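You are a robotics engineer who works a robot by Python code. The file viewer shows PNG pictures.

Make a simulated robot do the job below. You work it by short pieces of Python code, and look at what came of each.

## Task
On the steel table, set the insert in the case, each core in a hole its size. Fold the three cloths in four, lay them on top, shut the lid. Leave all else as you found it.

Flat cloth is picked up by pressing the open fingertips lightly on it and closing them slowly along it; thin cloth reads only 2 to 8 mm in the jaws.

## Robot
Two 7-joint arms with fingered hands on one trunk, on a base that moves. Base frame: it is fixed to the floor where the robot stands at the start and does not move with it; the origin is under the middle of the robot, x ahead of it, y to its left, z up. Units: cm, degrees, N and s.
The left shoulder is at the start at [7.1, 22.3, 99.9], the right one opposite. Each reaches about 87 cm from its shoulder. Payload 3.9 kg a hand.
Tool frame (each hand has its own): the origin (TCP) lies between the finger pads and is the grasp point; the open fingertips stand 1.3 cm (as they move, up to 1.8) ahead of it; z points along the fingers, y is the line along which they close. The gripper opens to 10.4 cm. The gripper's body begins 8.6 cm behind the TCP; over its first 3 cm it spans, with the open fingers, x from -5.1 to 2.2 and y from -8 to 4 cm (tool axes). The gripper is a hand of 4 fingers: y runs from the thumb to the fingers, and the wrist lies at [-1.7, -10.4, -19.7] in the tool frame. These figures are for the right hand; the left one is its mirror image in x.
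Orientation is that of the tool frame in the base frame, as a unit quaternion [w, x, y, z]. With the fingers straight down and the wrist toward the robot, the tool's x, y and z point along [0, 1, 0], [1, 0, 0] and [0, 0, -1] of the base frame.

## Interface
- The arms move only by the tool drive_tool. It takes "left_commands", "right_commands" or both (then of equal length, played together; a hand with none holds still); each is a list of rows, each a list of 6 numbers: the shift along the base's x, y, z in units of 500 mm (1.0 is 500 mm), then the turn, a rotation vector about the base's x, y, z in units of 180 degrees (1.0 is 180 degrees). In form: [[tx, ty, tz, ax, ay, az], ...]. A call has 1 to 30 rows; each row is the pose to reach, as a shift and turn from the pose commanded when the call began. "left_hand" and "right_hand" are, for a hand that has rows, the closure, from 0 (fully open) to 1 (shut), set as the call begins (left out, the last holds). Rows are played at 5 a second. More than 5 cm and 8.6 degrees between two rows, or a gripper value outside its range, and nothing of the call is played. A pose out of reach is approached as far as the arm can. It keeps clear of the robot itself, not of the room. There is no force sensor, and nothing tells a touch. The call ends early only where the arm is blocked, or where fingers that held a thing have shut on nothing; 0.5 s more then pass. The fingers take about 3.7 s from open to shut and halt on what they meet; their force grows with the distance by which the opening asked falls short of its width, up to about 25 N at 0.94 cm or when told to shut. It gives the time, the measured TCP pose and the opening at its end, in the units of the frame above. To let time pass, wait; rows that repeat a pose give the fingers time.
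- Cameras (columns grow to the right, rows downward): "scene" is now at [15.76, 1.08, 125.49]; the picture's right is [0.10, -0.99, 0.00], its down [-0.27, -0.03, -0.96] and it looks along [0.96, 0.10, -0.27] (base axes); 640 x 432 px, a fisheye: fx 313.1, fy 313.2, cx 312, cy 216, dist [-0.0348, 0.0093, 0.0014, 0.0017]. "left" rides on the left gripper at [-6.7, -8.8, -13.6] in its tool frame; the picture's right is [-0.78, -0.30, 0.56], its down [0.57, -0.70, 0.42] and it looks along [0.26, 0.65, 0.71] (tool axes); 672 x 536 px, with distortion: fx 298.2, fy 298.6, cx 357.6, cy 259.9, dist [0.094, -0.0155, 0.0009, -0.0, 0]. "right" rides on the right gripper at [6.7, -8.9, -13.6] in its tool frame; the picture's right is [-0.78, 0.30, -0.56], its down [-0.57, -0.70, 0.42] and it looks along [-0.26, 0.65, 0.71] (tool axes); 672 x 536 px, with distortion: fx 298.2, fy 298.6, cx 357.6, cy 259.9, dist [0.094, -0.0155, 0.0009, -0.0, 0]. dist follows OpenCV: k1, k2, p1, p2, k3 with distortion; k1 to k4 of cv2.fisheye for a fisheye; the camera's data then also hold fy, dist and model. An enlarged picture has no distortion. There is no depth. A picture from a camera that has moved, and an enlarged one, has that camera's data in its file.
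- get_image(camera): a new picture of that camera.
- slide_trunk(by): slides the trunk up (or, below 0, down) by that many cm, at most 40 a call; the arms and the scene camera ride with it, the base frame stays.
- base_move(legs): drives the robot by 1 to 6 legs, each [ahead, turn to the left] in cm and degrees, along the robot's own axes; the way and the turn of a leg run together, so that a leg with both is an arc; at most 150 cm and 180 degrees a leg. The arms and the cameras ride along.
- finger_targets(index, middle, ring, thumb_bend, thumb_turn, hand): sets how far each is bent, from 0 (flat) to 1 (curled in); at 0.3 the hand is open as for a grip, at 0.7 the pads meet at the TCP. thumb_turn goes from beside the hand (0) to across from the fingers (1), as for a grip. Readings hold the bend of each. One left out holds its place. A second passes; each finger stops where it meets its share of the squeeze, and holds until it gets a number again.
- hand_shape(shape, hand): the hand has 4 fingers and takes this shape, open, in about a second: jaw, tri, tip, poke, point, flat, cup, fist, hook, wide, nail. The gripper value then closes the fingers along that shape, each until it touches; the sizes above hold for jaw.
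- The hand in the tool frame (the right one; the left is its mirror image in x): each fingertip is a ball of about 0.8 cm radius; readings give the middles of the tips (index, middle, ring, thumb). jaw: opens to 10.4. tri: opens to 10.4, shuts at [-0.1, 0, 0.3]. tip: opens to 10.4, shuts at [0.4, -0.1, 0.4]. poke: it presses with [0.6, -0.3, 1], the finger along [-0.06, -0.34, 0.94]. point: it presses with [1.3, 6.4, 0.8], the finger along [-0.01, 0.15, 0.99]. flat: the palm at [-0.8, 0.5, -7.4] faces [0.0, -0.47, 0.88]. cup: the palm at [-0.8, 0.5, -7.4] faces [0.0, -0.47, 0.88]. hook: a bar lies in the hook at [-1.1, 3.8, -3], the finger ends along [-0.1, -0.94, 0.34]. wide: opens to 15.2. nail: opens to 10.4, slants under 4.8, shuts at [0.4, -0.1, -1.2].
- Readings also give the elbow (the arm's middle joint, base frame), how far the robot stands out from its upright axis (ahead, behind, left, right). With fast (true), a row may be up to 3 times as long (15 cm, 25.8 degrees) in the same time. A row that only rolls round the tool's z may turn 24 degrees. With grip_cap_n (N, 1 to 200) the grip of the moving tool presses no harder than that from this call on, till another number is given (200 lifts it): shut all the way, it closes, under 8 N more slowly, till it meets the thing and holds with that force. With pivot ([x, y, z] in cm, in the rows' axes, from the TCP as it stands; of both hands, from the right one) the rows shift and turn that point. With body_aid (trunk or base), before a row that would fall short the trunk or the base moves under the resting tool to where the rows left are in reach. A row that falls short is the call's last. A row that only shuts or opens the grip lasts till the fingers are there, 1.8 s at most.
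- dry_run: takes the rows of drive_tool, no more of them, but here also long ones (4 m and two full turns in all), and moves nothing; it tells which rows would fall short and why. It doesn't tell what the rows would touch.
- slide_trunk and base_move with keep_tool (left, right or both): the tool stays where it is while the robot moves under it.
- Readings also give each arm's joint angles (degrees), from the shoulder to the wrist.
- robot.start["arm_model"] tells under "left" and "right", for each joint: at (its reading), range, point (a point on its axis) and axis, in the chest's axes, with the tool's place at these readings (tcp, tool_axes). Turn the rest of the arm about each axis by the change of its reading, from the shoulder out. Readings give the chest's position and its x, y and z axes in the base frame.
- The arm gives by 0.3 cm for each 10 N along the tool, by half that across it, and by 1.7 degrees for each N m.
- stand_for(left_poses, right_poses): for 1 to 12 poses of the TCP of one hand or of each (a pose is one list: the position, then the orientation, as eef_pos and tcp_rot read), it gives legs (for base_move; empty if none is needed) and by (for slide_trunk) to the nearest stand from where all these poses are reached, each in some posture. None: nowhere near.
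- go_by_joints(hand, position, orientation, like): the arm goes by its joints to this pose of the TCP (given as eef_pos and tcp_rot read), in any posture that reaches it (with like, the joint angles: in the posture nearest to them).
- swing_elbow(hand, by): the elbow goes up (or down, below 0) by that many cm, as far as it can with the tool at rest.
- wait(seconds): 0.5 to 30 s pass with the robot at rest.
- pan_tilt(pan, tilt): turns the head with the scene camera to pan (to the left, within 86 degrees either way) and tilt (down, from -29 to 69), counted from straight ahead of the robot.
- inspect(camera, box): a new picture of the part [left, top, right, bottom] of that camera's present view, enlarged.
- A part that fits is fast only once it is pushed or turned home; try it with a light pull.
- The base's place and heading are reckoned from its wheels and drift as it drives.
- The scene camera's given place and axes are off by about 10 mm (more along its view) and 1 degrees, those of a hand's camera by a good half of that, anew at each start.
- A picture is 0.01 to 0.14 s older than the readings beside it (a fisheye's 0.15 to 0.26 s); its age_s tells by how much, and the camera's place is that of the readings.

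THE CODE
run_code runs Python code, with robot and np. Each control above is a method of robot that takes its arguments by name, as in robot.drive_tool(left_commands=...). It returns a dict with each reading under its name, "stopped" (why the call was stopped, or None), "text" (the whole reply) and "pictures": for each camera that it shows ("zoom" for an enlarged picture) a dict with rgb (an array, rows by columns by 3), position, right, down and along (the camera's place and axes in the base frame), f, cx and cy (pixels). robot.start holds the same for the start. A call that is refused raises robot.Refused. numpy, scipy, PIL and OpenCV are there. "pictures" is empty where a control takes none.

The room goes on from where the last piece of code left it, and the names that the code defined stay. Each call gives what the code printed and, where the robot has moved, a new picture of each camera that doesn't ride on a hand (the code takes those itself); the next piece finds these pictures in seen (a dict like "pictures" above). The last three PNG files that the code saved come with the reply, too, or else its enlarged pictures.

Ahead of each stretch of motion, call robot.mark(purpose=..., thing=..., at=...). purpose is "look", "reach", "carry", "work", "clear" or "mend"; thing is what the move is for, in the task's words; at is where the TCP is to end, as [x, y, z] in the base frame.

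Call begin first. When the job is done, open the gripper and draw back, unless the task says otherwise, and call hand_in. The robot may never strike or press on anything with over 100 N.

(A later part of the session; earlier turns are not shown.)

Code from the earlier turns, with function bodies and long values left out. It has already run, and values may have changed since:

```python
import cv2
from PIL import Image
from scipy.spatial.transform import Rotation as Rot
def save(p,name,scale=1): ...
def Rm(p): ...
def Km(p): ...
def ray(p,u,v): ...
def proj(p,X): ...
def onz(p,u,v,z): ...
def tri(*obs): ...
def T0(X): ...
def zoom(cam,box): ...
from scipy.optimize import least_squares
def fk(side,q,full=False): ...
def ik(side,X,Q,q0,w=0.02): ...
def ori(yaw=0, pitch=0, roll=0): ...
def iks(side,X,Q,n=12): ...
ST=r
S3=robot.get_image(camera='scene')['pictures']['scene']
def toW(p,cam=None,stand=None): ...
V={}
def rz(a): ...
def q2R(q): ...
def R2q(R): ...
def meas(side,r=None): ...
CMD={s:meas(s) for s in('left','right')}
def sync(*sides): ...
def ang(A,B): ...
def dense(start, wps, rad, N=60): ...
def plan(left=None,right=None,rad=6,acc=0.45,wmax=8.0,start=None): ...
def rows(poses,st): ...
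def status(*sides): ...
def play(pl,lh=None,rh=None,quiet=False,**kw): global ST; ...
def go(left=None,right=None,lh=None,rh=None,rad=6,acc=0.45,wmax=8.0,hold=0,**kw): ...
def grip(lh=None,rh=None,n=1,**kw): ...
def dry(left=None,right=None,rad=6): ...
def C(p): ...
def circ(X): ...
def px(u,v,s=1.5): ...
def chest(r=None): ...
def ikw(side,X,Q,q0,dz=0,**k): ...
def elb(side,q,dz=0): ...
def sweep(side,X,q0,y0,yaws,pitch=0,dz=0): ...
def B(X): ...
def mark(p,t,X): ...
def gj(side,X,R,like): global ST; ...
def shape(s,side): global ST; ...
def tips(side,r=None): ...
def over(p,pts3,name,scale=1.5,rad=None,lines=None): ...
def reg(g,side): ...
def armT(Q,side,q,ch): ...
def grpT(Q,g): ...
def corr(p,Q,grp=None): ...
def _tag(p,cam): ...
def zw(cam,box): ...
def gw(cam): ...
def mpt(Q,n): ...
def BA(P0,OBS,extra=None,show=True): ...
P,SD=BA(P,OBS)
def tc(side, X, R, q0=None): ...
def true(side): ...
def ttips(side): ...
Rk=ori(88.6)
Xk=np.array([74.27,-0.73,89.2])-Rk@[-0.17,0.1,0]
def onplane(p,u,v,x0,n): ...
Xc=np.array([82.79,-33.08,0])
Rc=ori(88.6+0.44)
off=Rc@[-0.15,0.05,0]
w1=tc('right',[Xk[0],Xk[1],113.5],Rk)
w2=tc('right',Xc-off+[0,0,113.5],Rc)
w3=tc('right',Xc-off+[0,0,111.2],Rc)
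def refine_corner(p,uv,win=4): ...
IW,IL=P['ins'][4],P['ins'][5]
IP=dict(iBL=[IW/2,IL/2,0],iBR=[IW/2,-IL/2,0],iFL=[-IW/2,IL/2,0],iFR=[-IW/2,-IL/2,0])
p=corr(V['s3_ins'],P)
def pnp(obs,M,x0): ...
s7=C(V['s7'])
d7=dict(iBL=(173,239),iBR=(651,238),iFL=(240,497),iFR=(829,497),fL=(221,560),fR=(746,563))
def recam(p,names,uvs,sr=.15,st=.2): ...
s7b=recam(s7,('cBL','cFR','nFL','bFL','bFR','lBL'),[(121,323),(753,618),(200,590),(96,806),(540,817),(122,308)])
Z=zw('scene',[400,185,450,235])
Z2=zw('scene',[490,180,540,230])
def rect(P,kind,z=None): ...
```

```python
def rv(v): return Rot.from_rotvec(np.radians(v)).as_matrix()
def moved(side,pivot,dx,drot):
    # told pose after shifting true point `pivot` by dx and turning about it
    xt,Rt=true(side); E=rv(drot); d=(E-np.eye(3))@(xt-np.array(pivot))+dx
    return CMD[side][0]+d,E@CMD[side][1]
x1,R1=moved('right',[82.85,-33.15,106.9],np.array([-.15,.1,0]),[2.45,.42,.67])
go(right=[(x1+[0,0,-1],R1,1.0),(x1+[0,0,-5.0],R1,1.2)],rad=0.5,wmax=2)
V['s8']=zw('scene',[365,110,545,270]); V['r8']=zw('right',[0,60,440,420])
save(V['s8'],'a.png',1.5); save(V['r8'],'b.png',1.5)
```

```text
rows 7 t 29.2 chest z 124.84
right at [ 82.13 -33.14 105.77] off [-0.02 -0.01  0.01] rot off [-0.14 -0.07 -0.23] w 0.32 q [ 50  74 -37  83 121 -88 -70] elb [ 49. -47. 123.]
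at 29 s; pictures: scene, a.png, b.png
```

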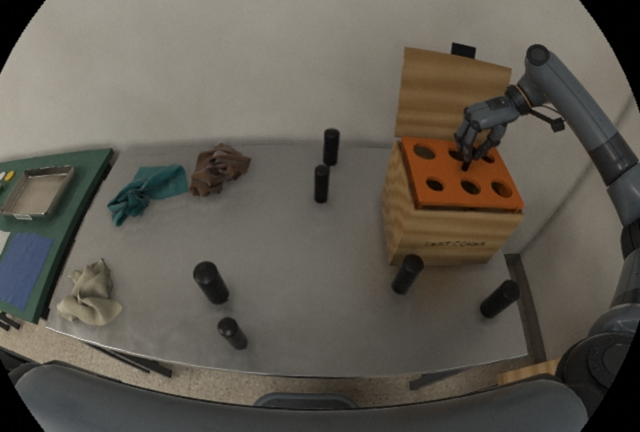

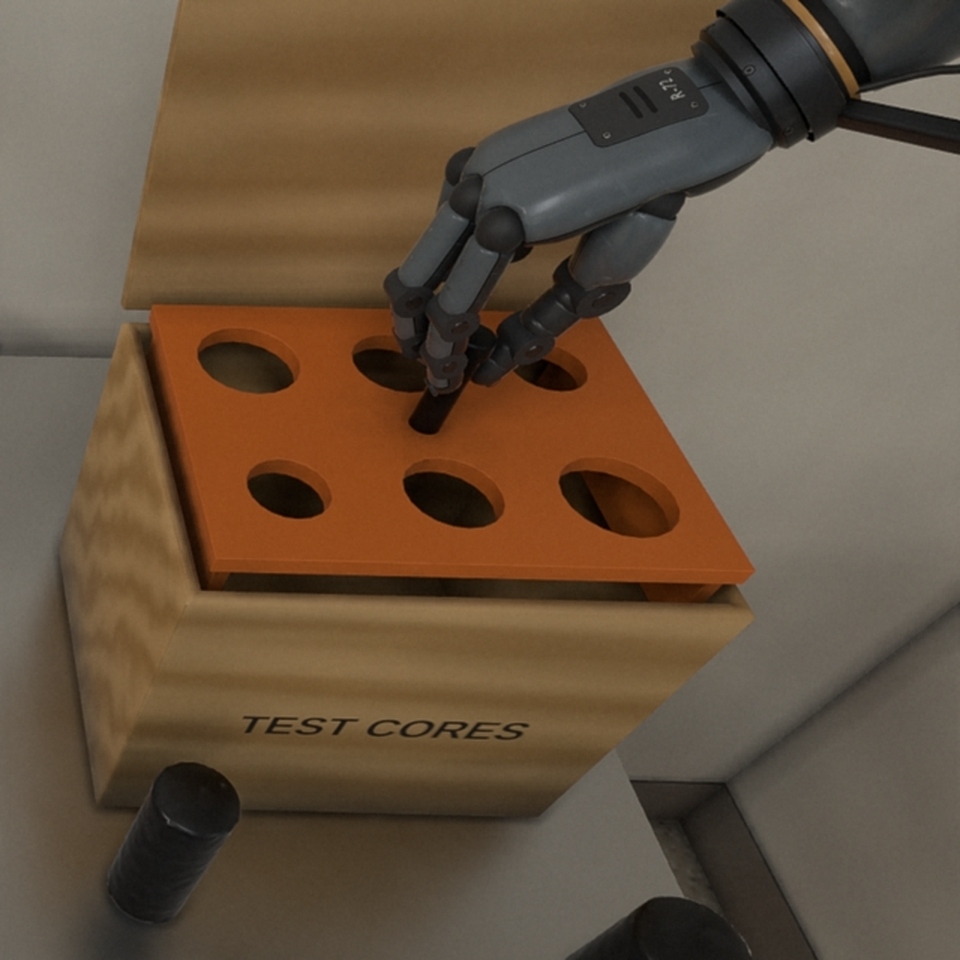

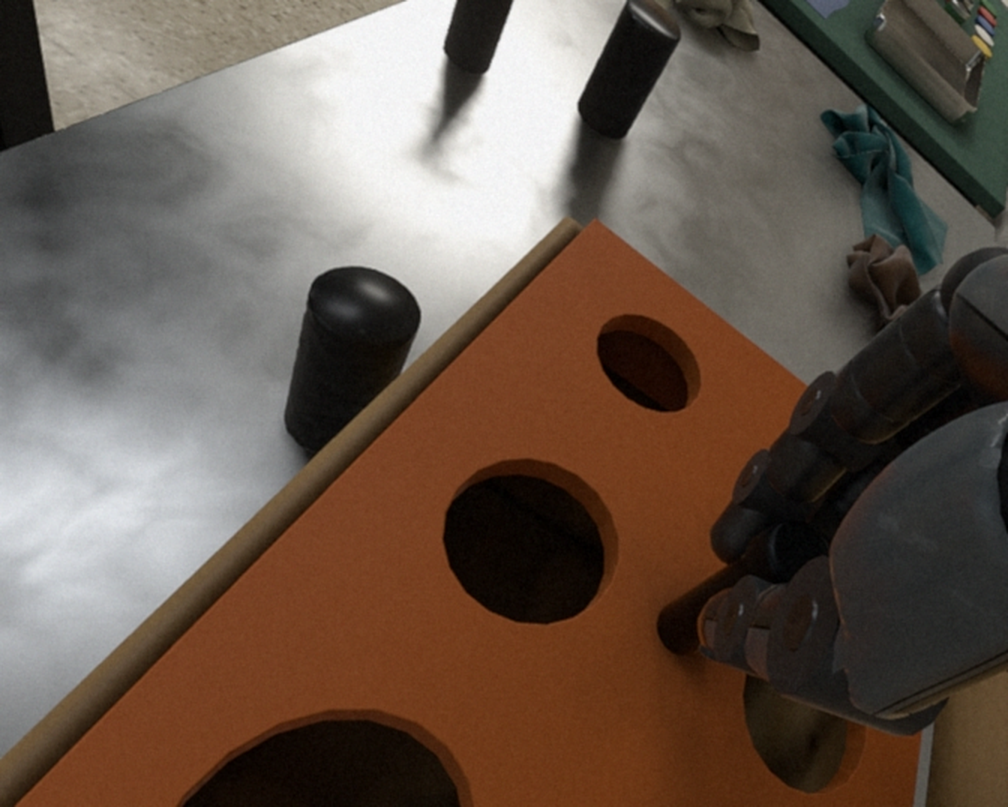

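```python
s8b=recam(C(V['s8']),('cBL','cFR','nFL','bFL','bFR','lBL'),[(121,323),(753,618),(200,590),(96,806),(540,817),(122,308)])
d8=dict(iBL=(152,305),iBR=(597,317),iFL=(216,558),iFR=(754,569))
x=pnp([(s8b,d8,1)],IP,[82.8,-33,102,0,0,-1]); print(x)
x=pnp([(C(V['s8']),d8,1),(C(V['r8']),dict(iFL=(595,220)),1)],IP,[82.8,-33,102,0,0,-1]); print(x)
r8=C(V['r8'])
for nm,uv,z in [('plate',(595,220),x[2]),('plate',(20,803),x[2]),('plate',(300,516),x[2]),('rim in',(581,229),100.34),('rim in',(0,798),100.34),('rim in',(300,503),100.34),('rim out',(569,218),100.34),('rim out',(0,760),100.34),('plate back',(918,760),x[2])]:
    print(nm,rz(-P['case'][3])@(onz(r8,*px(*uv),z)-P['case'][:3]))
save(zw('right',[380,370,470,536]),'a.png',1.5)
save(zw('scene',[385,125,425,165]),'b.png',1.5)
```

```text
recam [ 0.03 -0.12 -0.01  0.23 -0.12 -0.25] [ 1.7  0.6  1.2 -0.8 -1.3  0.7  0.8 -1.2 -2.1 -0.3 -0.3  0.9]
res [ 0.6  0.7 -0.8 -1.1 -0.3 -0.7  0.4  0.9] sd [0.1  0.08 0.09 0.19 0.2  0.14]
[ 83.02 -33.26 102.25  -0.41   0.37  -1.27]
res [ 1.6  2.  -0.8 -2.   1.6  2.4 -0.3  1.3  3.2 -0.5] sd [0.03 0.03 0.03 0.15 0.18 0.11]
[ 82.87 -33.36 102.19  -0.67  -0.22  -0.87]
plate [-9.4  11.67  1.85]
plate [-9.42 -9.02  1.85]
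plate [-9.46 -2.87  1.85]
rim in [-9.87 12.98  0.  ]
rim in [-10.05  -9.01   0.  ]
rim in [-10.01  -1.88   0.  ]
rim out [-10.47  13.05   0.  ]
rim out [-10.51  -8.54   0.  ]
plate back [9.   0.28 1.85]
at 29 s; pictures: a.png, b.png
```

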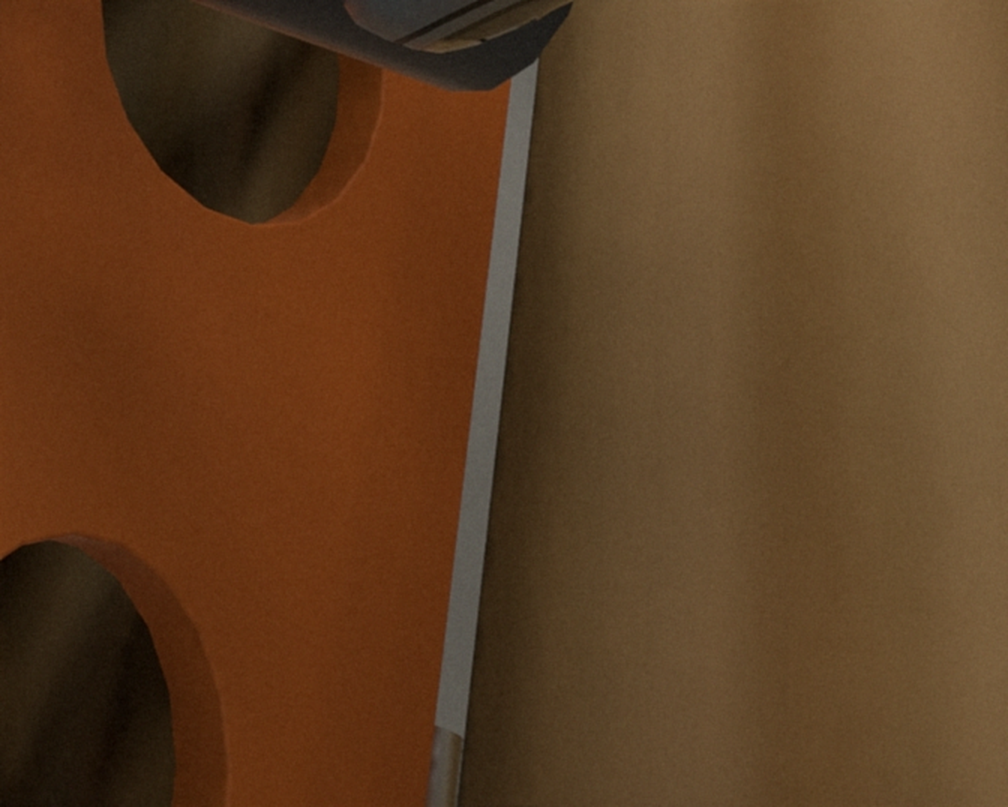

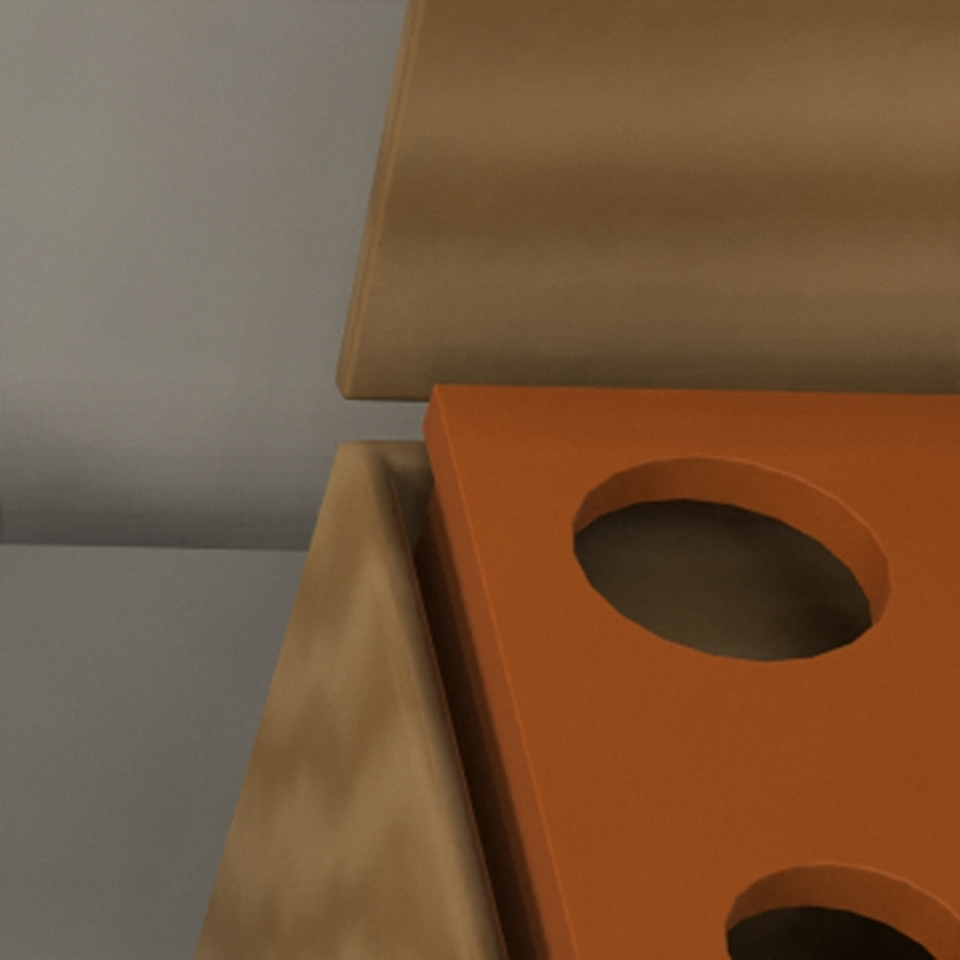

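```python
x0,R0c=CMD['right']
go(right=[(x0+[-.12,.08,-.6],None,.8),(x0+[-.12,.08,-4.5],None,1.0)],rad=.3)
V['s9']=zw('scene',[365,110,545,270]); over(C(V['s9']),[np.array([82.79,-33.08,97.45])+rz(-.96)@IP[n] for n in('iBL','iBR','iFL','iFR')],'a.png')
```

```text
rows 6 t 30.8 chest z 124.84
right at [ 82.   -33.04 101.29] off [-0.04  0.01  0.03] rot off [ 0.    0.   -0.23] w 0.32 q [ 46  72 -38  83 119 -84 -72] elb [ 49. -47. 122.]
at 31 s; pictures: scene, a.png
```

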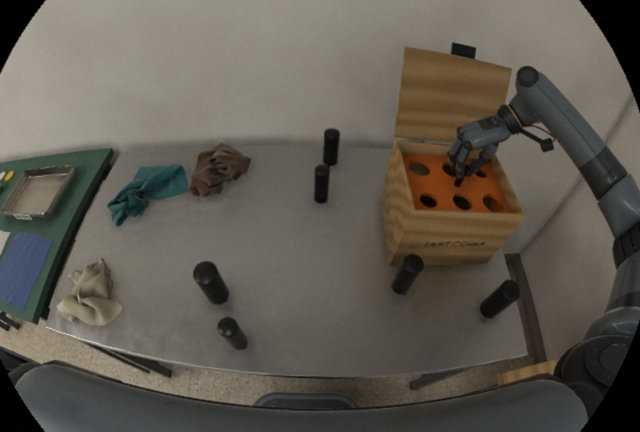

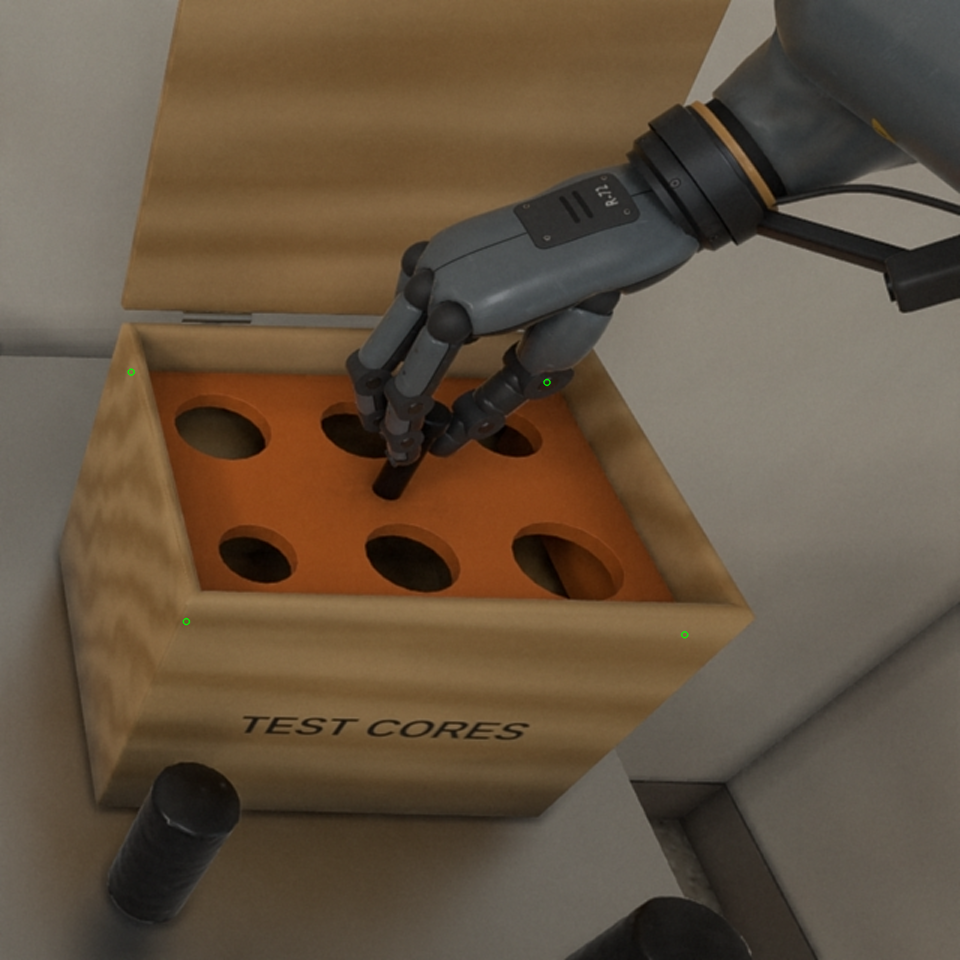

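```python
xt,Rt=true('right'); print(xt)
a=tc('right',[xt[0],xt[1],91.0],Rt); b=tc('right',[xt[0],xt[1],89.8],Rt)
go(right=[(a[0],CMD['right'][1],2.0),(b[0],None,.7)],rad=0)
print(ST['right_fingertips'])
V['r10']=gw('right'); save(V['r10'],'a.png',1.5)
V['s10']=zw('scene',[365,110,545,270]); save(V['s10'],'b.png',1.5)
```

```text
[ 82.46 -33.18 101.72]
rows 8 t 32.7 chest z 124.87
right at [ 81.93 -32.94  90.03] off [-0.02  0.06  0.61] rot off [ 0.21 -0.44 -0.24] w 0.33 q [ 41  63 -42  75 114 -78 -82] elb [ 50. -45. 117.]
[[0.81, 0.87, 0.41], [-1.0, 0.89, 0.39], [-3.01, -0.45, -6.42], [-0.05, -1.31, 0.34]]
at 33 s; pictures: scene, a.png, b.png
```

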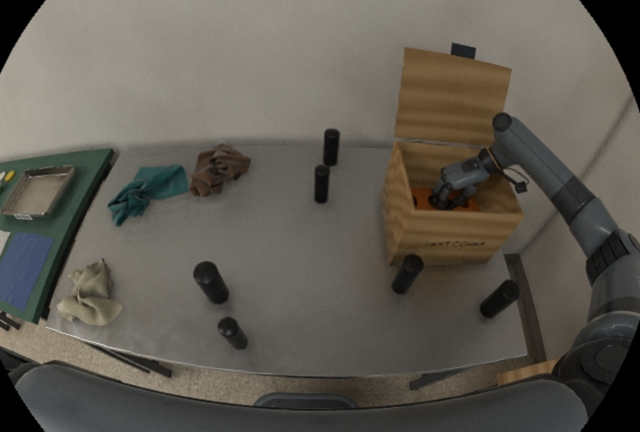

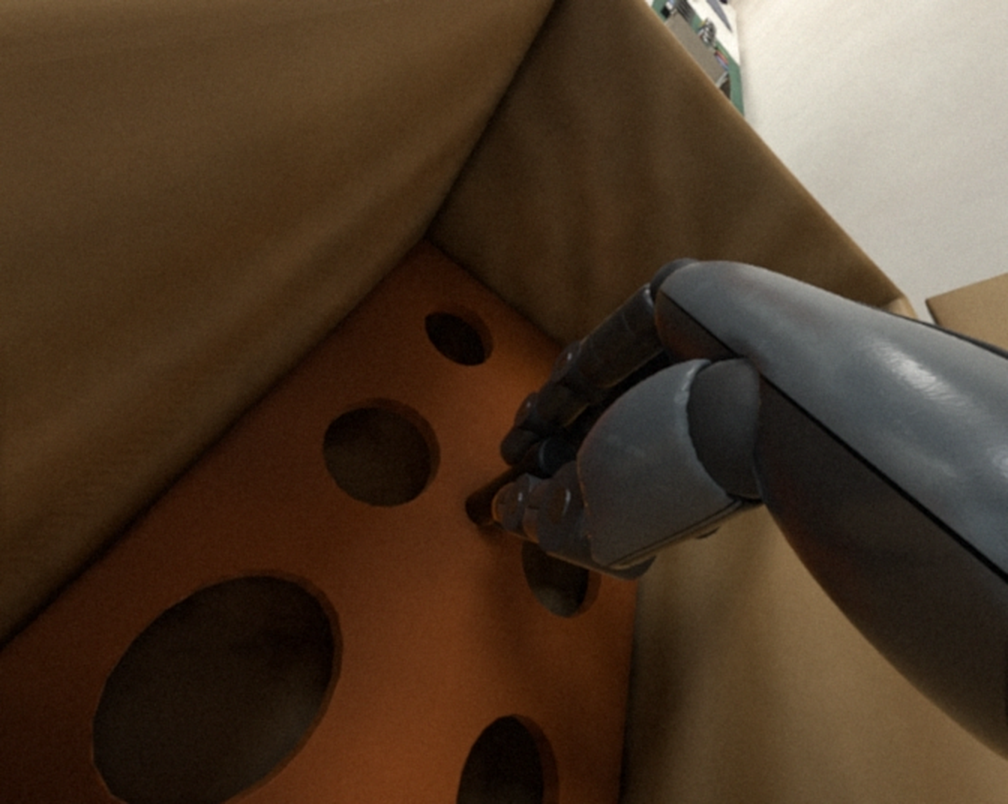

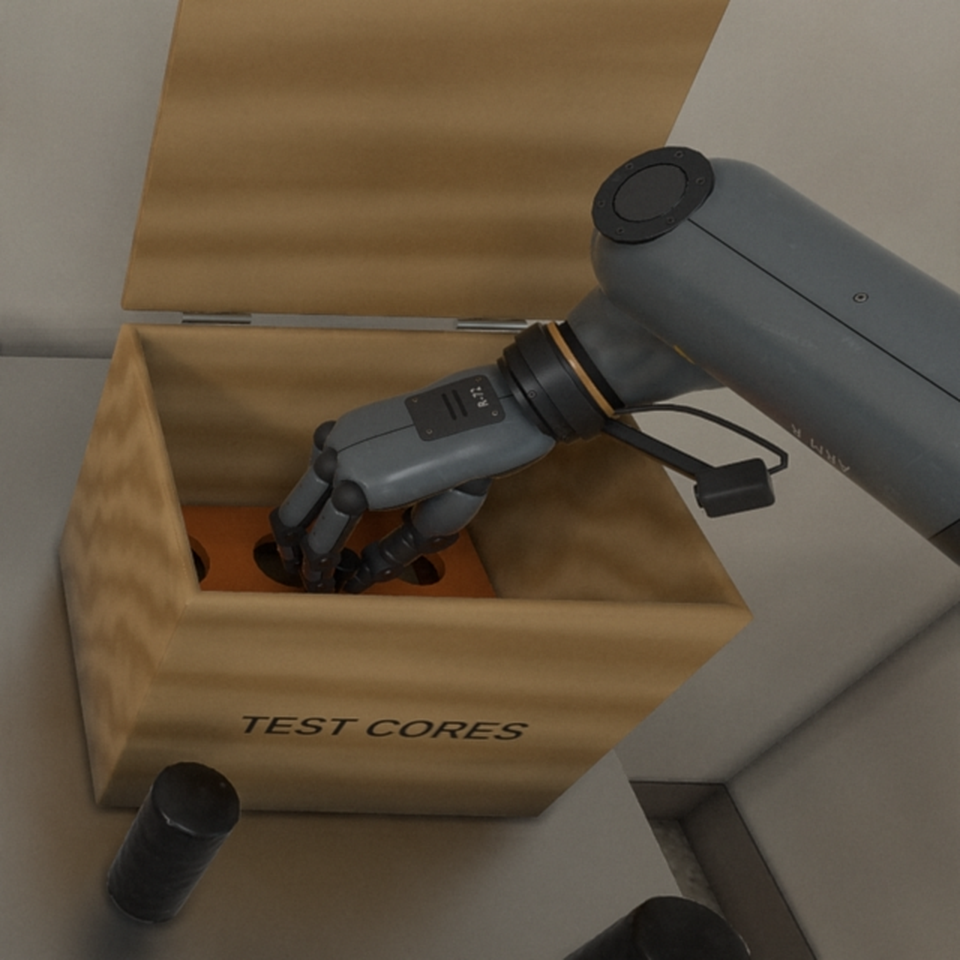

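```python
print('floor corner',tri((corr(V['s3_case'],P),*px(445,504)),(corr(V['l_case'],P,'l0'),*px(603,449))), mpt(P,'nBR'))
print('floor line', onplane(corr(V['s3_case'],P),*px(300,500),mpt(P,'nBR')+[.1,0,0],rz(-.96)[:,0]))
s3=corr(toW(S3,'scene',2),P)
cpx={'c1':(1000,598),'c2':(815,548),'c3':(644,367),'c4':(663,294),'c5':(424,563),'c6':(466,665)}
CZ={}
for k,(u,v) in cpx.items(): CZ[k]=zw('scene',[u/2-28,v/2-28,u/2+28,v/2+28])
ims=[cv2.resize(CZ[k]['rgb'],(480,480),interpolation=cv2.INTER_AREA) for k in cpx]
Image.fromarray(np.vstack([np.hstack(ims[:3]),np.hstack(ims[3:])])).save('a.png')
```

```text
floor corner (array([ 92.21, -45.91,  81.52]), [0.2, 0.2]) [ 92.19 -45.87 100.34]
floor line [ 92.45 -36.43  81.2 ]
at 33 s; pictures: a.png
```

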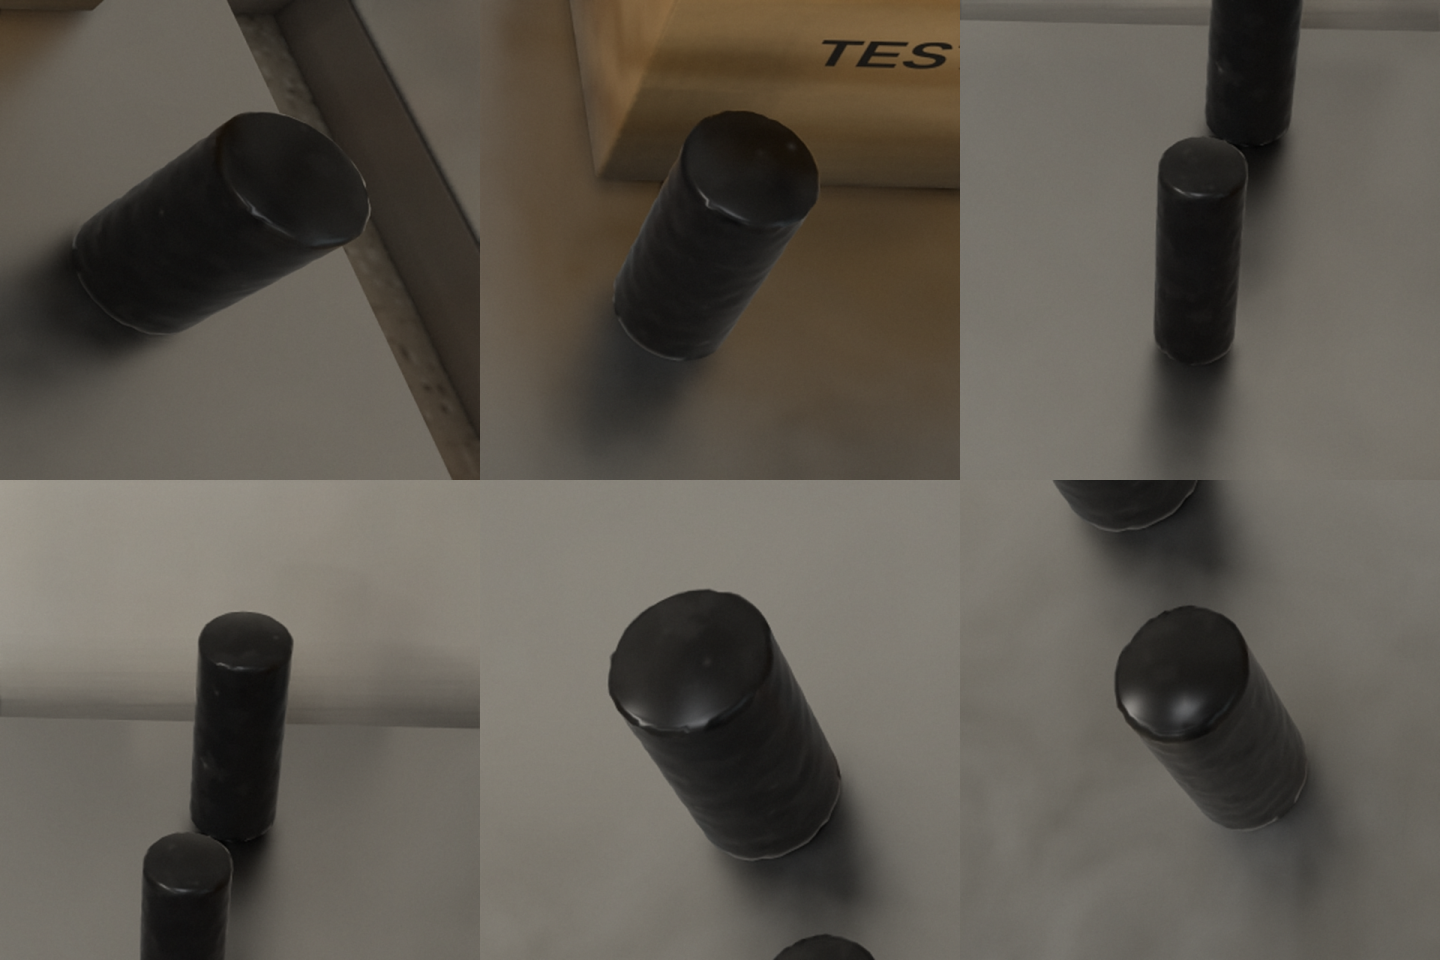

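```python
from scipy.spatial import ConvexHull
ZT=80.42
th=np.linspace(0,2*np.pi,72,endpoint=False)
def cyl(x,y,r,z0,z1): 
    c=np.c_[x+r*np.cos(th),y+r*np.sin(th)]; return np.r_[np.c_[c,np.full(72,z0)],np.c_[c,np.full(72,z1)]]
def hulld(uv,pts):
    eq=ConvexHull(uv).equations; return (pts@eq[:,:2].T+eq[:,2]).max(1)
def edgepts(p,uv,band=7):
    # strongest dark->light step along the normals of the hull of uv
    g=cv2.GaussianBlur(p['rgb'].astype(np.float32).mean(2),(0,0),.8); H=ConvexHull(uv); vv=uv[H.vertices]; out=[]
    vv=np.r_[vv,vv[:1]]; s=np.r_[0,np.cumsum(np.linalg.norm(np.diff(vv,axis=0),axis=1))]; t=np.linspace(0,s[-1],120,endpoint=False)
    f=lambda t:np.c_[np.interp(t%s[-1],s,vv[:,0]),np.interp(t%s[-1],s,vv[:,1])]
    c=f(t); d=f(t+2)-f(t-2); n=np.c_[d[:,1],-d[:,0]]; n/=np.linalg.norm(n,axis=1)[:,None]
    if ((c-c.mean(0))*n).sum()<0: n=-n
    o=np.arange(-band,band+.1,.5)
    for ci,ni in zip(c,n):
        q=(ci+o[:,None]*ni).astype(np.float32)
        if q.min()<1 or q[:,0].max()>g.shape[1]-2 or q[:,1].max()>g.shape[0]-2: continue
        pr=cv2.remap(g,q[None,:,0],q[None,:,1],cv2.INTER_LINEAR)[0]; gr=np.gradient(pr); j=gr.argmax()
        if gr[j]>1.2 and 0<j<len(o)-1: out.append(q[j])
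    return np.array(out)
sil={'c1':[(72,250),(100,305),(160,335),(270,287),(369,205),(335,140),(255,111),(150,184)],
'c2':[(613,300),(685,360),(770,280),(818,185),(745,110),(650,212)],
'c3':[(1154,330),(1195,364),(1234,330),(1247,175),(1203,136),(1158,175)],
'c4':[(190,810),(240,842),(275,810),(293,645),(245,611),(198,645)],
'c5':[(609,680),(700,589),(765,615),(841,780),(765,860),(700,832)],
'c6':[(1115,685),(1190,605),(1243,637),(1308,770),(1240,830),(1165,773)]}
CORE={};ims=[]
for i,k in enumerate(sil):
    p=C(CZ[k]); pts=(np.array(sil[k])-[480*(i%3),480*(i//3)]+.5)*640/480-.5
    x0=onz(p,*pts.mean(0),86); x=[x0[0],x0[1],1.9,11]
    for it in range(3):
        s=least_squares(lambda x:hulld(proj(p,cyl(x[0],x[1],x[2],ZT+.1,ZT+x[3]-.1)),pts),x,loss='soft_l1'); x=s.x
        uv=proj(p,cyl(x[0],x[1],x[2],ZT+.1,ZT+x[3]-.1)); pts=edgepts(p,uv)
    CORE[k]=x; print(k,x[:2],'dia %.2f h %.2f'%(2*x[2],x[3]),len(pts),np.std(s.fun).round(2))
Ln=[cyl(c[0],c[1],c[2],ZT,ZT+c[3])[j*72:(j+1)*72] for c in CORE.values() for j in(0,1)]
over(corr(V['r4'],P,'r4'),None,'a.png',lines=[Ln[i] for i in(4,5,8,9,10,11)]); over(C(V['r8']),None,'b.png',lines=[Ln[i] for i in(2,3,8,9,10,11)])
```

```text
c1 [ 59.56 -43.57] dia 5.15 h 10.58 115 0.69
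c2 [ 67.   -21.51] dia 4.32 h 10.81 118 1.64
c3 [92.59 -3.6 ] dia 3.70 h 10.66 113 1.06
c4 [107.22  -6.5 ] dia 4.38 h 10.88 114 0.97
c5 [64.42 19.45] dia 5.17 h 10.52 120 0.82
c6 [53.8  13.43] dia 3.77 h 10.49 118 1.46
at 33 s; pictures: a.png, b.png
```

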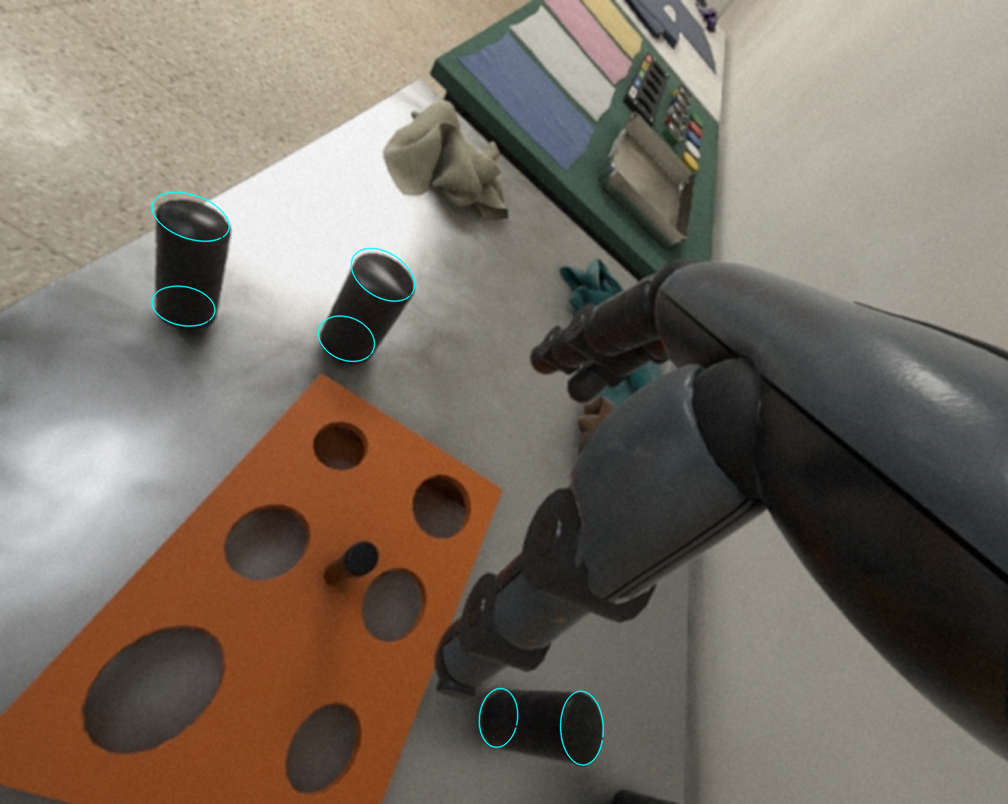

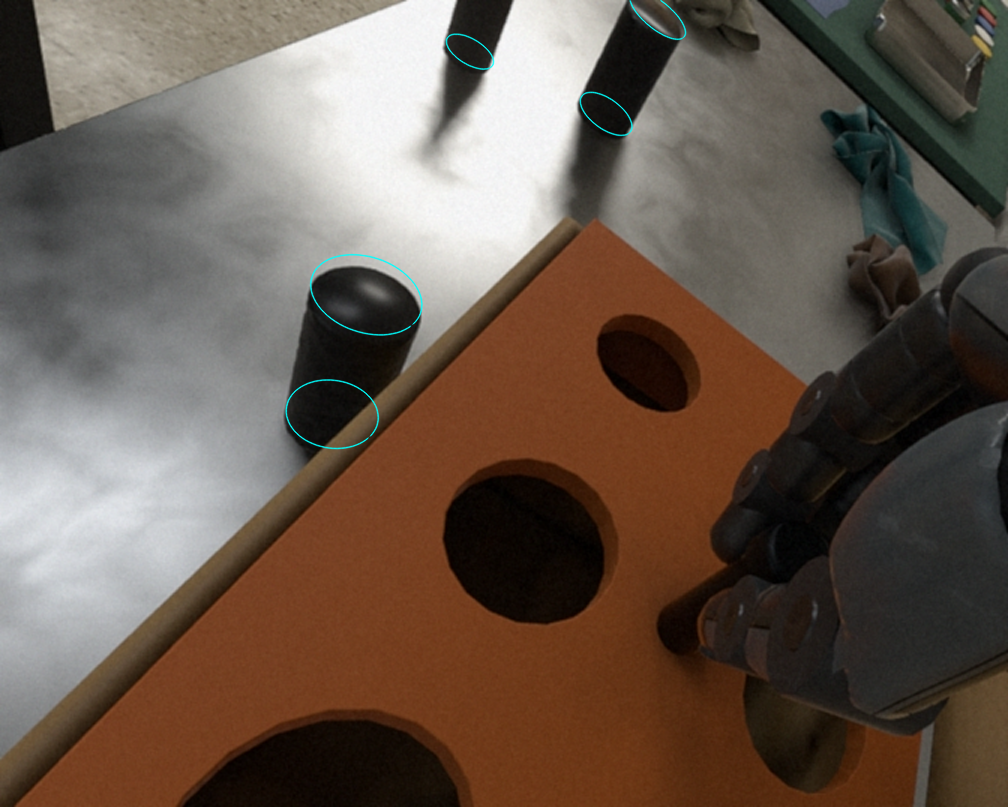

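```python
def handpts(w,side='right'):
    yt=w/2+.8; d=(w-4.3)
    ch=[([(.9,yt,.34),(1.,yt+.95-.25*max(d,0),-1.3),(1.1,4.2+.03*d,-3.7),(1.2,3.,-8.4)],.92),
        ([(-1.1,yt,.44),(-1.1,yt+1.6-.15*d,-1.1),(-1.1,5.35+.2*d,-3.7),(-1.1,3.2,-8.5)],.93),
        ([(-3.4,2.7,-8.3),(-3.3,2.6,-3.9),(-3.1,0,-4.),(-3,-.6,-6)],.95),
        ([(0,-yt,.3),(0,-yt-.9+.15*d,-.9),(0,-4.4,-4.8)],.95),([(0,-3.9,-5.8),(-.3,-2.9,-9)],1.4),
        ([(.8,2.2,-8.8),(.3,-4.5,-12)],1.5),([(-3.6,2.0,-8.8),(-3.6,-4.5,-12)],1.5),
        ([(-1.7,-6.,-13.9),(-1.7,-10.4,-19.7)],3.7),([(6.7,-9.3,-14.),(6.7,-9.3,-14.1)],2.3),([(-1.7,-10.4,-19.7),(-1.7,-10.4,-19.8)],5.)]
    X=[];Rr=[]
    for c,r_ in ch:
        for a,b in zip(c[:-1],c[1:]): X+=list(np.linspace(a,b,7)); Rr+=[r_]*7
    X=np.array(X)
    if side=='left': X[:,0]*=-1
    return X,np.array(Rr)
def boxd(X,c,h_):
    q=np.abs(X-c)-h_; return np.linalg.norm(np.maximum(q,0),axis=1)+np.minimum(q.max(1),0)
CASE=np.array([82.79,-33.08,0]); CY=-0.96
def case_d(X,lid=True):
    Y=(X-CASE)@rz(CY); hw,hl,t=10.35,13.36,.6; zc,zh=90.37,9.97
    d=[boxd(Y,[s*(hw-t/2),0,zc],[t/2,hl,zh]) for s in(1,-1)]+[boxd(Y,[0,s*(hl-t/2),zc],[hw,t/2,zh]) for s in(1,-1)]
    if lid:
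        a=np.radians(15.3); Z=(Y-[11.1,0,100.8])@Rot.from_euler('y',a).as_matrix(); d.append(boxd(Z,[.3,0,11.8],[.3,hl,11.8]))
    return np.min(d,0)
HOLE={'FR':(-4.75,-7.92),'FM':(-4.75,0),'FL':(-4.75,7.92),'BR':(4.75,-7.92),'BM':(4.75,0),'BL':(4.75,7.92)}
DIA={'FR':5.15,'BL':5.15,'FM':4.35,'BM':4.35,'FL':3.72,'BR':3.72}
def tilt(yaw,p,r_): return ori(yaw,p,r_)
def clr(h_,yaw,p,r_,zs=(0,2,4,6),w=None):
    X,Rr=handpts(w or DIA[h_]+.9); R=ori(yaw,p,r_); c=CASE+rz(CY)@[*HOLE[h_],90.7]-R@[-.1,0,.35]
    return min((case_d(X@R.T+c+[0,0,z])-Rr).min() for z in zs)
for h_ in HOLE:
    print(h_)
    for yaw in range(-90,151,15):
        b=max([(min(clr(h_,yaw,p,r_),.9)-.02*abs(p)-.008*abs(r_),p,r_) for p in(-10,-5,0,5,10) for r_ in(-20,-10,0,10,20)])
        if b[0]>0.2: print('   yaw',yaw,'p,r',b[1:],'clr %.2f'%clr(h_,yaw,*b[1:]),'upright %.2f'%clr(h_,yaw,0,0))
```

```text
FR
   yaw -30 p,r (-10, -20) clr 0.63 upright -0.69
   yaw 30 p,r (-10, 0) clr 0.42 upright 0.13
   yaw 45 p,r (-5, 0) clr 0.81 upright 0.30
   yaw 135 p,r (5, 10) clr 0.53 upright 0.19
FM
   yaw -90 p,r (0, -10) clr 1.68 upright 0.02
   yaw -75 p,r (0, -10) clr 1.25 upright 0.19
   yaw -60 p,r (0, -10) clr 1.01 upright 0.25
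   yaw -45 p,r (0, -10) clr 1.01 upright 0.37
   yaw -30 p,r (-10, -10) clr 0.79 upright 0.24
   yaw 30 p,r (-10, 20) clr 0.87 upright 0.20
   yaw 45 p,r (0, 10) clr 1.23 upright 0.82
   yaw 60 p,r (0, 0) clr 1.62 upright 1.62
   yaw 75 p,r (0, 0) clr 2.56 upright 2.56
   yaw 90 p,r (0, 0) clr 2.52 upright 2.52
   yaw 105 p,r (0, 0) clr 1.76 upright 1.76
   yaw 120 p,r (0, 0) clr 0.88 upright 0.88
   yaw 135 p,r (5, 10) clr 0.68 upright 0.21
FL
   yaw -60 p,r (-10, 0) clr 0.68 upright 0.04
   yaw -45 p,r (-5, 0) clr 0.91 upright 0.37
   yaw -30 p,r (-10, 0) clr 0.88 upright 0.24
   yaw -15 p,r (-10, 0) clr 0.50 upright -0.19
   yaw 15 p,r (-10, 0) clr 0.48 upright -0.21
   yaw 30 p,r (-5, 20) clr 0.93 upright 0.20
   yaw 45 p,r (5, 20) clr 0.86 upright 0.06
BR
   yaw 60 p,r (-10, -20) clr 0.87 upright -0.53
   yaw 135 p,r (-10, -10) clr 0.66 upright -4.21
BM
   yaw -90 p,r (0, 10) clr 1.30 upright -1.46
   yaw -75 p,r (0, 0) clr 1.11 upright 1.11
   yaw -60 p,r (0, 0) clr 0.88 upright 0.88
   yaw -45 p,r (5, 20) clr 0.91 upright 0.21
   yaw -30 p,r (10, 20) clr 0.56 upright -0.29
   yaw 60 p,r (0, -10) clr 0.68 upright -0.53
   yaw 75 p,r (0, -10) clr 1.08 upright -0.38
   yaw 90 p,r (0, -10) clr 1.68 upright 0.02
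   yaw 105 p,r (0, -10) clr 1.25 upright -0.49
   yaw 120 p,r (-5, -10) clr 1.26 upright -2.73
   yaw 135 p,r (-10, -10) clr 0.73 upright -4.53
   yaw 150 p,r (-10, -20) clr 0.66 upright -5.24
BL
   yaw -45 p,r (0, 20) clr 0.64 upright 0.19
   yaw 150 p,r (-10, -20) clr 0.63 upright -5.24
at 33 s; pictures: none, as the robot has not moved
```

```python
mark('clear','insert',[82.5,-33.1,91])
go(right=[(CMD['right'][0]+[0,0,.8],None,.4)],rh=0.55,hold=4)
V['r11']=zw('right',[0,120,470,536]); reg('r11','right'); 
im=V['r11']; q=dict(im); q['rgb']=np.clip(255*(im['rgb']/255.)**.6*1.1,0,255).astype(np.uint8)
def holeline(h_,c=None,z=85.95,r=None,yaw=None):
    c=CASE if c is None else c; hh=np.array(c)*[1,1,0]+rz(CY if yaw is None else yaw)@[*HOLE[h_],z]; r=r or DIA[h_]/2+.16
    return hh+np.c_[r*np.cos(np.r_[th,0]),r*np.sin(np.r_[th,0]),np.zeros(73)]
over(C(q),None,'a.png',lines=[holeline(h_) for h_ in HOLE])
V['s11']=zw('scene',[400,170,500,230]); over(C(V['s11']),None,'b.png',lines=[holeline(h_) for h_ in HOLE])
```

```text
rows 7 t 35.2 chest z 124.86
right at [ 81.96 -33.03  90.18] off [ 0.02 -0.04 -0.04] rot off [ 0.07 -0.15 -0.13] w 4.62 q [ 41  64 -42  76 114 -78 -81] elb [ 50. -45. 117.]
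at 35 s; pictures: scene, a.png, b.png
```

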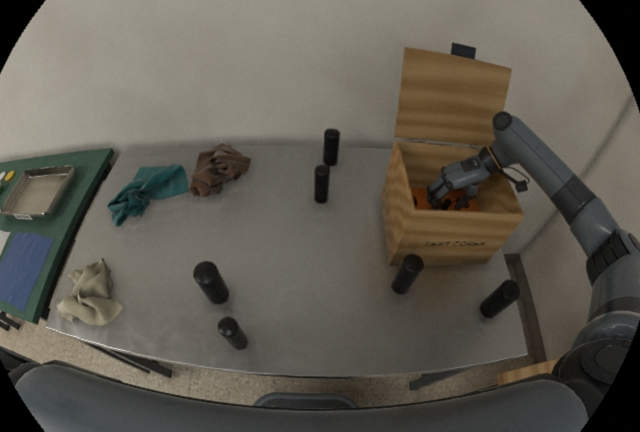

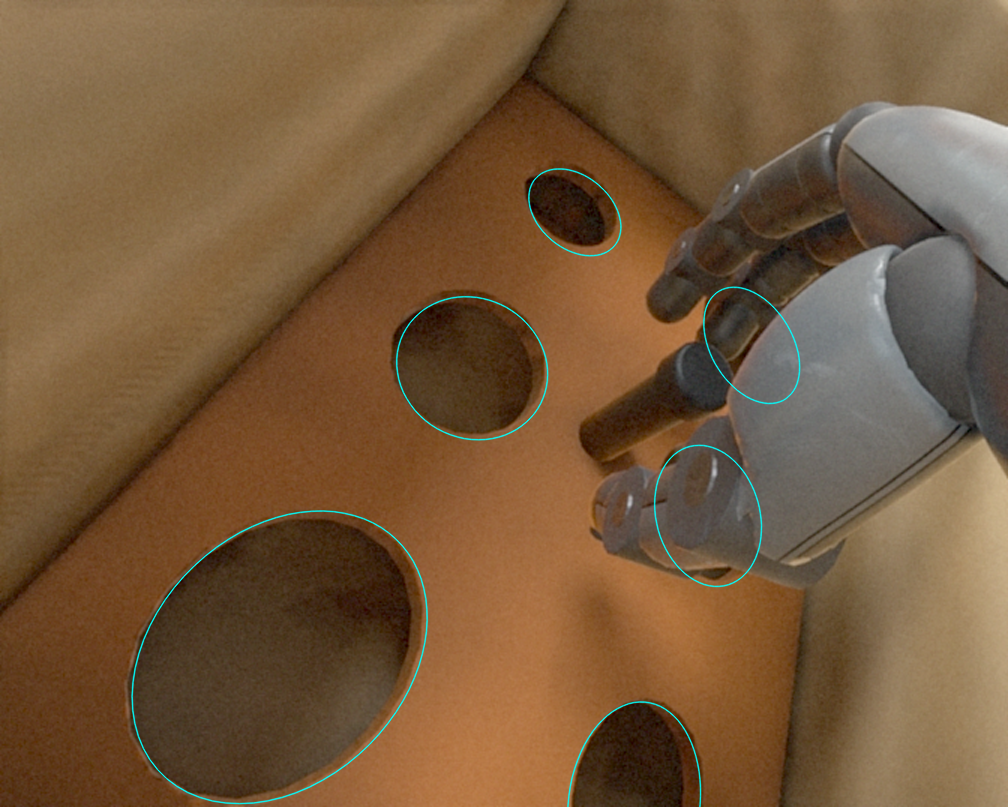

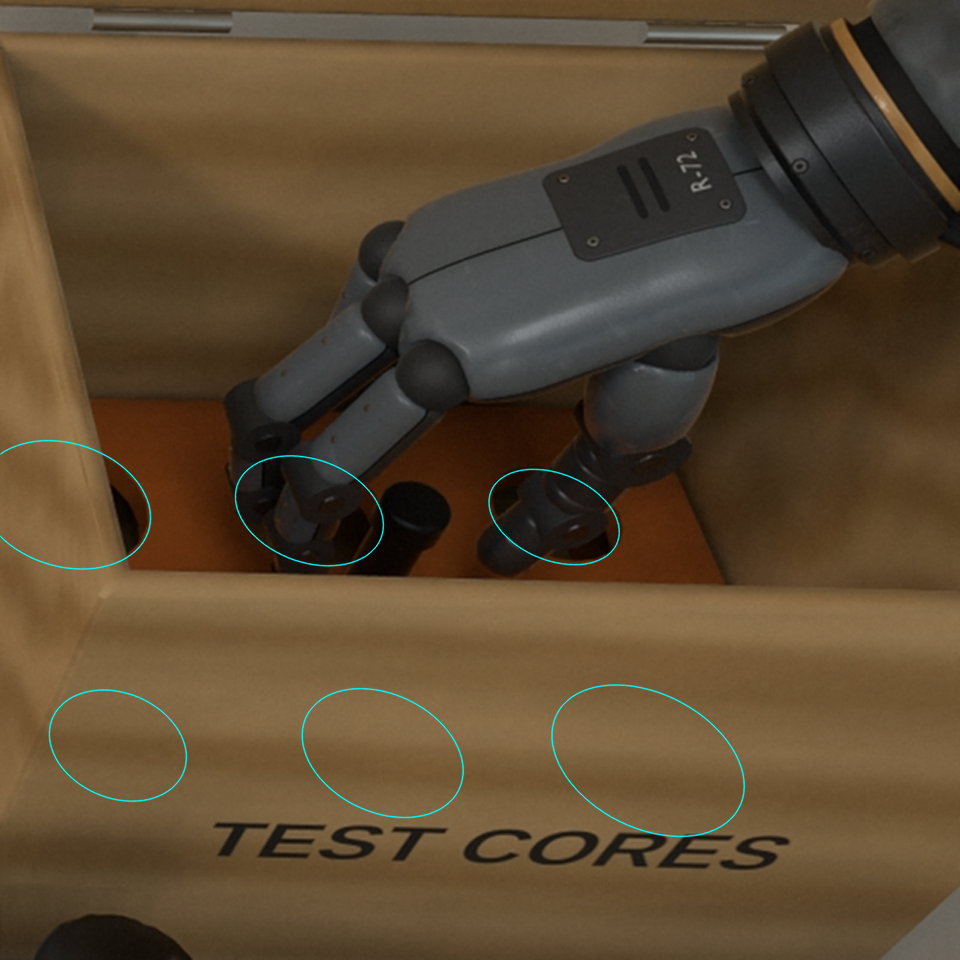

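```python
hp={'FL':[(526,181),(570,165),(619,222),(590,251)],'FM':[(391,348),(460,290),(545,365),(475,436),(415,305)],'FR':[(128,680),(320,512),(425,620),(235,799),(160,780),(213,547)],'BR':[(571,800),(640,703),(702,790)]}
r11=C(V['r11'])
def f(x):
    o=[]
    for h_,L_ in hp.items():
        c=np.array([x[0],x[1],0])+rz(x[3])@[*HOLE[h_],x[2]]
        o+=[np.linalg.norm(onz(r11,*px(*uv),x[2])-c)-DIA[h_]/2-x[4] for uv in L_]
    o+=list((onz(r11,*px(523,77),x[2])-(np.array([x[0],x[1],x[2]])+rz(x[3])@IP['iFL']))[:2]*.3)
    return o
s=least_squares(f,[82.8,-33,85.95,-1,.16]); print(s.x,s.fun); INS=s.x.copy()
def clr(h_,yaw,p,r_,zs=(0,2,4,6,10,15,21),w=None,ztip=90.9):
    X,Rr=handpts(w or DIA[h_]+.8); R=ori(yaw,p,r_); c=np.array([INS[0],INS[1],0])+rz(INS[3])@[*HOLE[h_],ztip]-R@[-.1,0,.35]
    return min((case_d(X@R.T+c+[0,0,z])-Rr).min() for z in zs)
for h_,ys in(('FR',range(35,56,5)),('FL',list(range(-55,-29,5))+list(range(20,56,5))),('BR',list(range(40,76,5))),('BL',list(range(-65,-20,5))+[0,15,30,60,90]),('BM',range(60,100,10)),('FM',range(50,100,10))):
    print(h_)
    for yaw in ys:
        b=max([(min(clr(h_,yaw,p,r_),1)-.03*abs(p)-.008*abs(r_),p,r_) for p in(-10,-5,0,5,10) for r_ in range(-25,26,5)])
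        print('   yaw',yaw,'p,r',b[1:],'clr %.2f'%clr(h_,yaw,*b[1:]))
```

```text
[ 82.64 -33.09  86.16  -0.46   0.15] [ 0.03 -0.01  0.05  0.06  0.06  0.07  0.    0.01  0.09 -0.03 -0.06  0.01 -0.1  -0.01 -0.04 -0.04 -0.08 -0.01 -0.   -0.04]
FR
   yaw 35 p,r (0, 0) clr 0.29
   yaw 40 p,r (-5, 0) clr 0.65
   yaw 45 p,r (-5, 0) clr 0.81
   yaw 50 p,r (0, -5) clr 0.53
   yaw 55 p,r (0, -10) clr 0.35
FL
   yaw -55 p,r (-10, 0) clr 0.93
   yaw -50 p,r (-5, 0) clr 0.86
   yaw -45 p,r (-5, 0) clr 0.93
   yaw -40 p,r (-10, 0) clr 1.06
   yaw -35 p,r (-5, -5) clr 0.79
   yaw -30 p,r (-5, -10) clr 0.65
   yaw 20 p,r (-5, 10) clr 0.32
   yaw 25 p,r (0, 15) clr 0.40
   yaw 30 p,r (0, 25) clr 0.69
   yaw 35 p,r (0, 25) clr 0.91
   yaw 40 p,r (0, 20) clr 1.03
   yaw 45 p,r (0, 25) clr 0.92
   yaw 50 p,r (0, 25) clr 0.71
   yaw 55 p,r (10, 25) clr 0.86
BR
   yaw 40 p,r (0, -15) clr 0.13
   yaw 45 p,r (0, -15) clr 0.42
   yaw 50 p,r (0, -10) clr 0.54
   yaw 55 p,r (0, -10) clr 0.68
   yaw 60 p,r (-5, -15) clr 0.79
   yaw 65 p,r (-5, -15) clr 0.61
   yaw 70 p,r (-5, -10) clr 0.43
   yaw 75 p,r (-5, -10) clr 0.30
BL
   yaw -65 p,r (0, 25) clr 0.07
   yaw -60 p,r (0, 25) clr 0.29
   yaw -55 p,r (0, 25) clr 0.53
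   yaw -50 p,r (0, 25) clr 0.80
   yaw -45 p,r (0, 25) clr 0.96
   yaw -40 p,r (0, 25) clr 0.76
   yaw -35 p,r (5, 25) clr 0.71
   yaw -30 p,r (5, 25) clr 0.55
   yaw -25 p,r (10, 10) clr 0.38
   yaw 0 p,r (10, 0) clr -0.61
   yaw 15 p,r (10, -5) clr -0.57
   yaw 30 p,r (10, -5) clr -0.26
   yaw 60 p,r (10, 0) clr -0.11
   yaw 90 p,r (0, 0) clr -1.20
BM
   yaw 60 p,r (0, -10) clr 0.83
   yaw 70 p,r (0, -10) clr 1.07
   yaw 80 p,r (0, -10) clr 1.41
   yaw 90 p,r (0, -5) clr 1.00
FM
   yaw 50 p,r (0, 5) clr 1.29
   yaw 60 p,r (0, 0) clr 1.47
   yaw 70 p,r (0, 0) clr 2.08
   yaw 80 p,r (0, 0) clr 2.69
   yaw 90 p,r (0, 0) clr 2.41
at 35 s; pictures: none, as the robot has not moved
```

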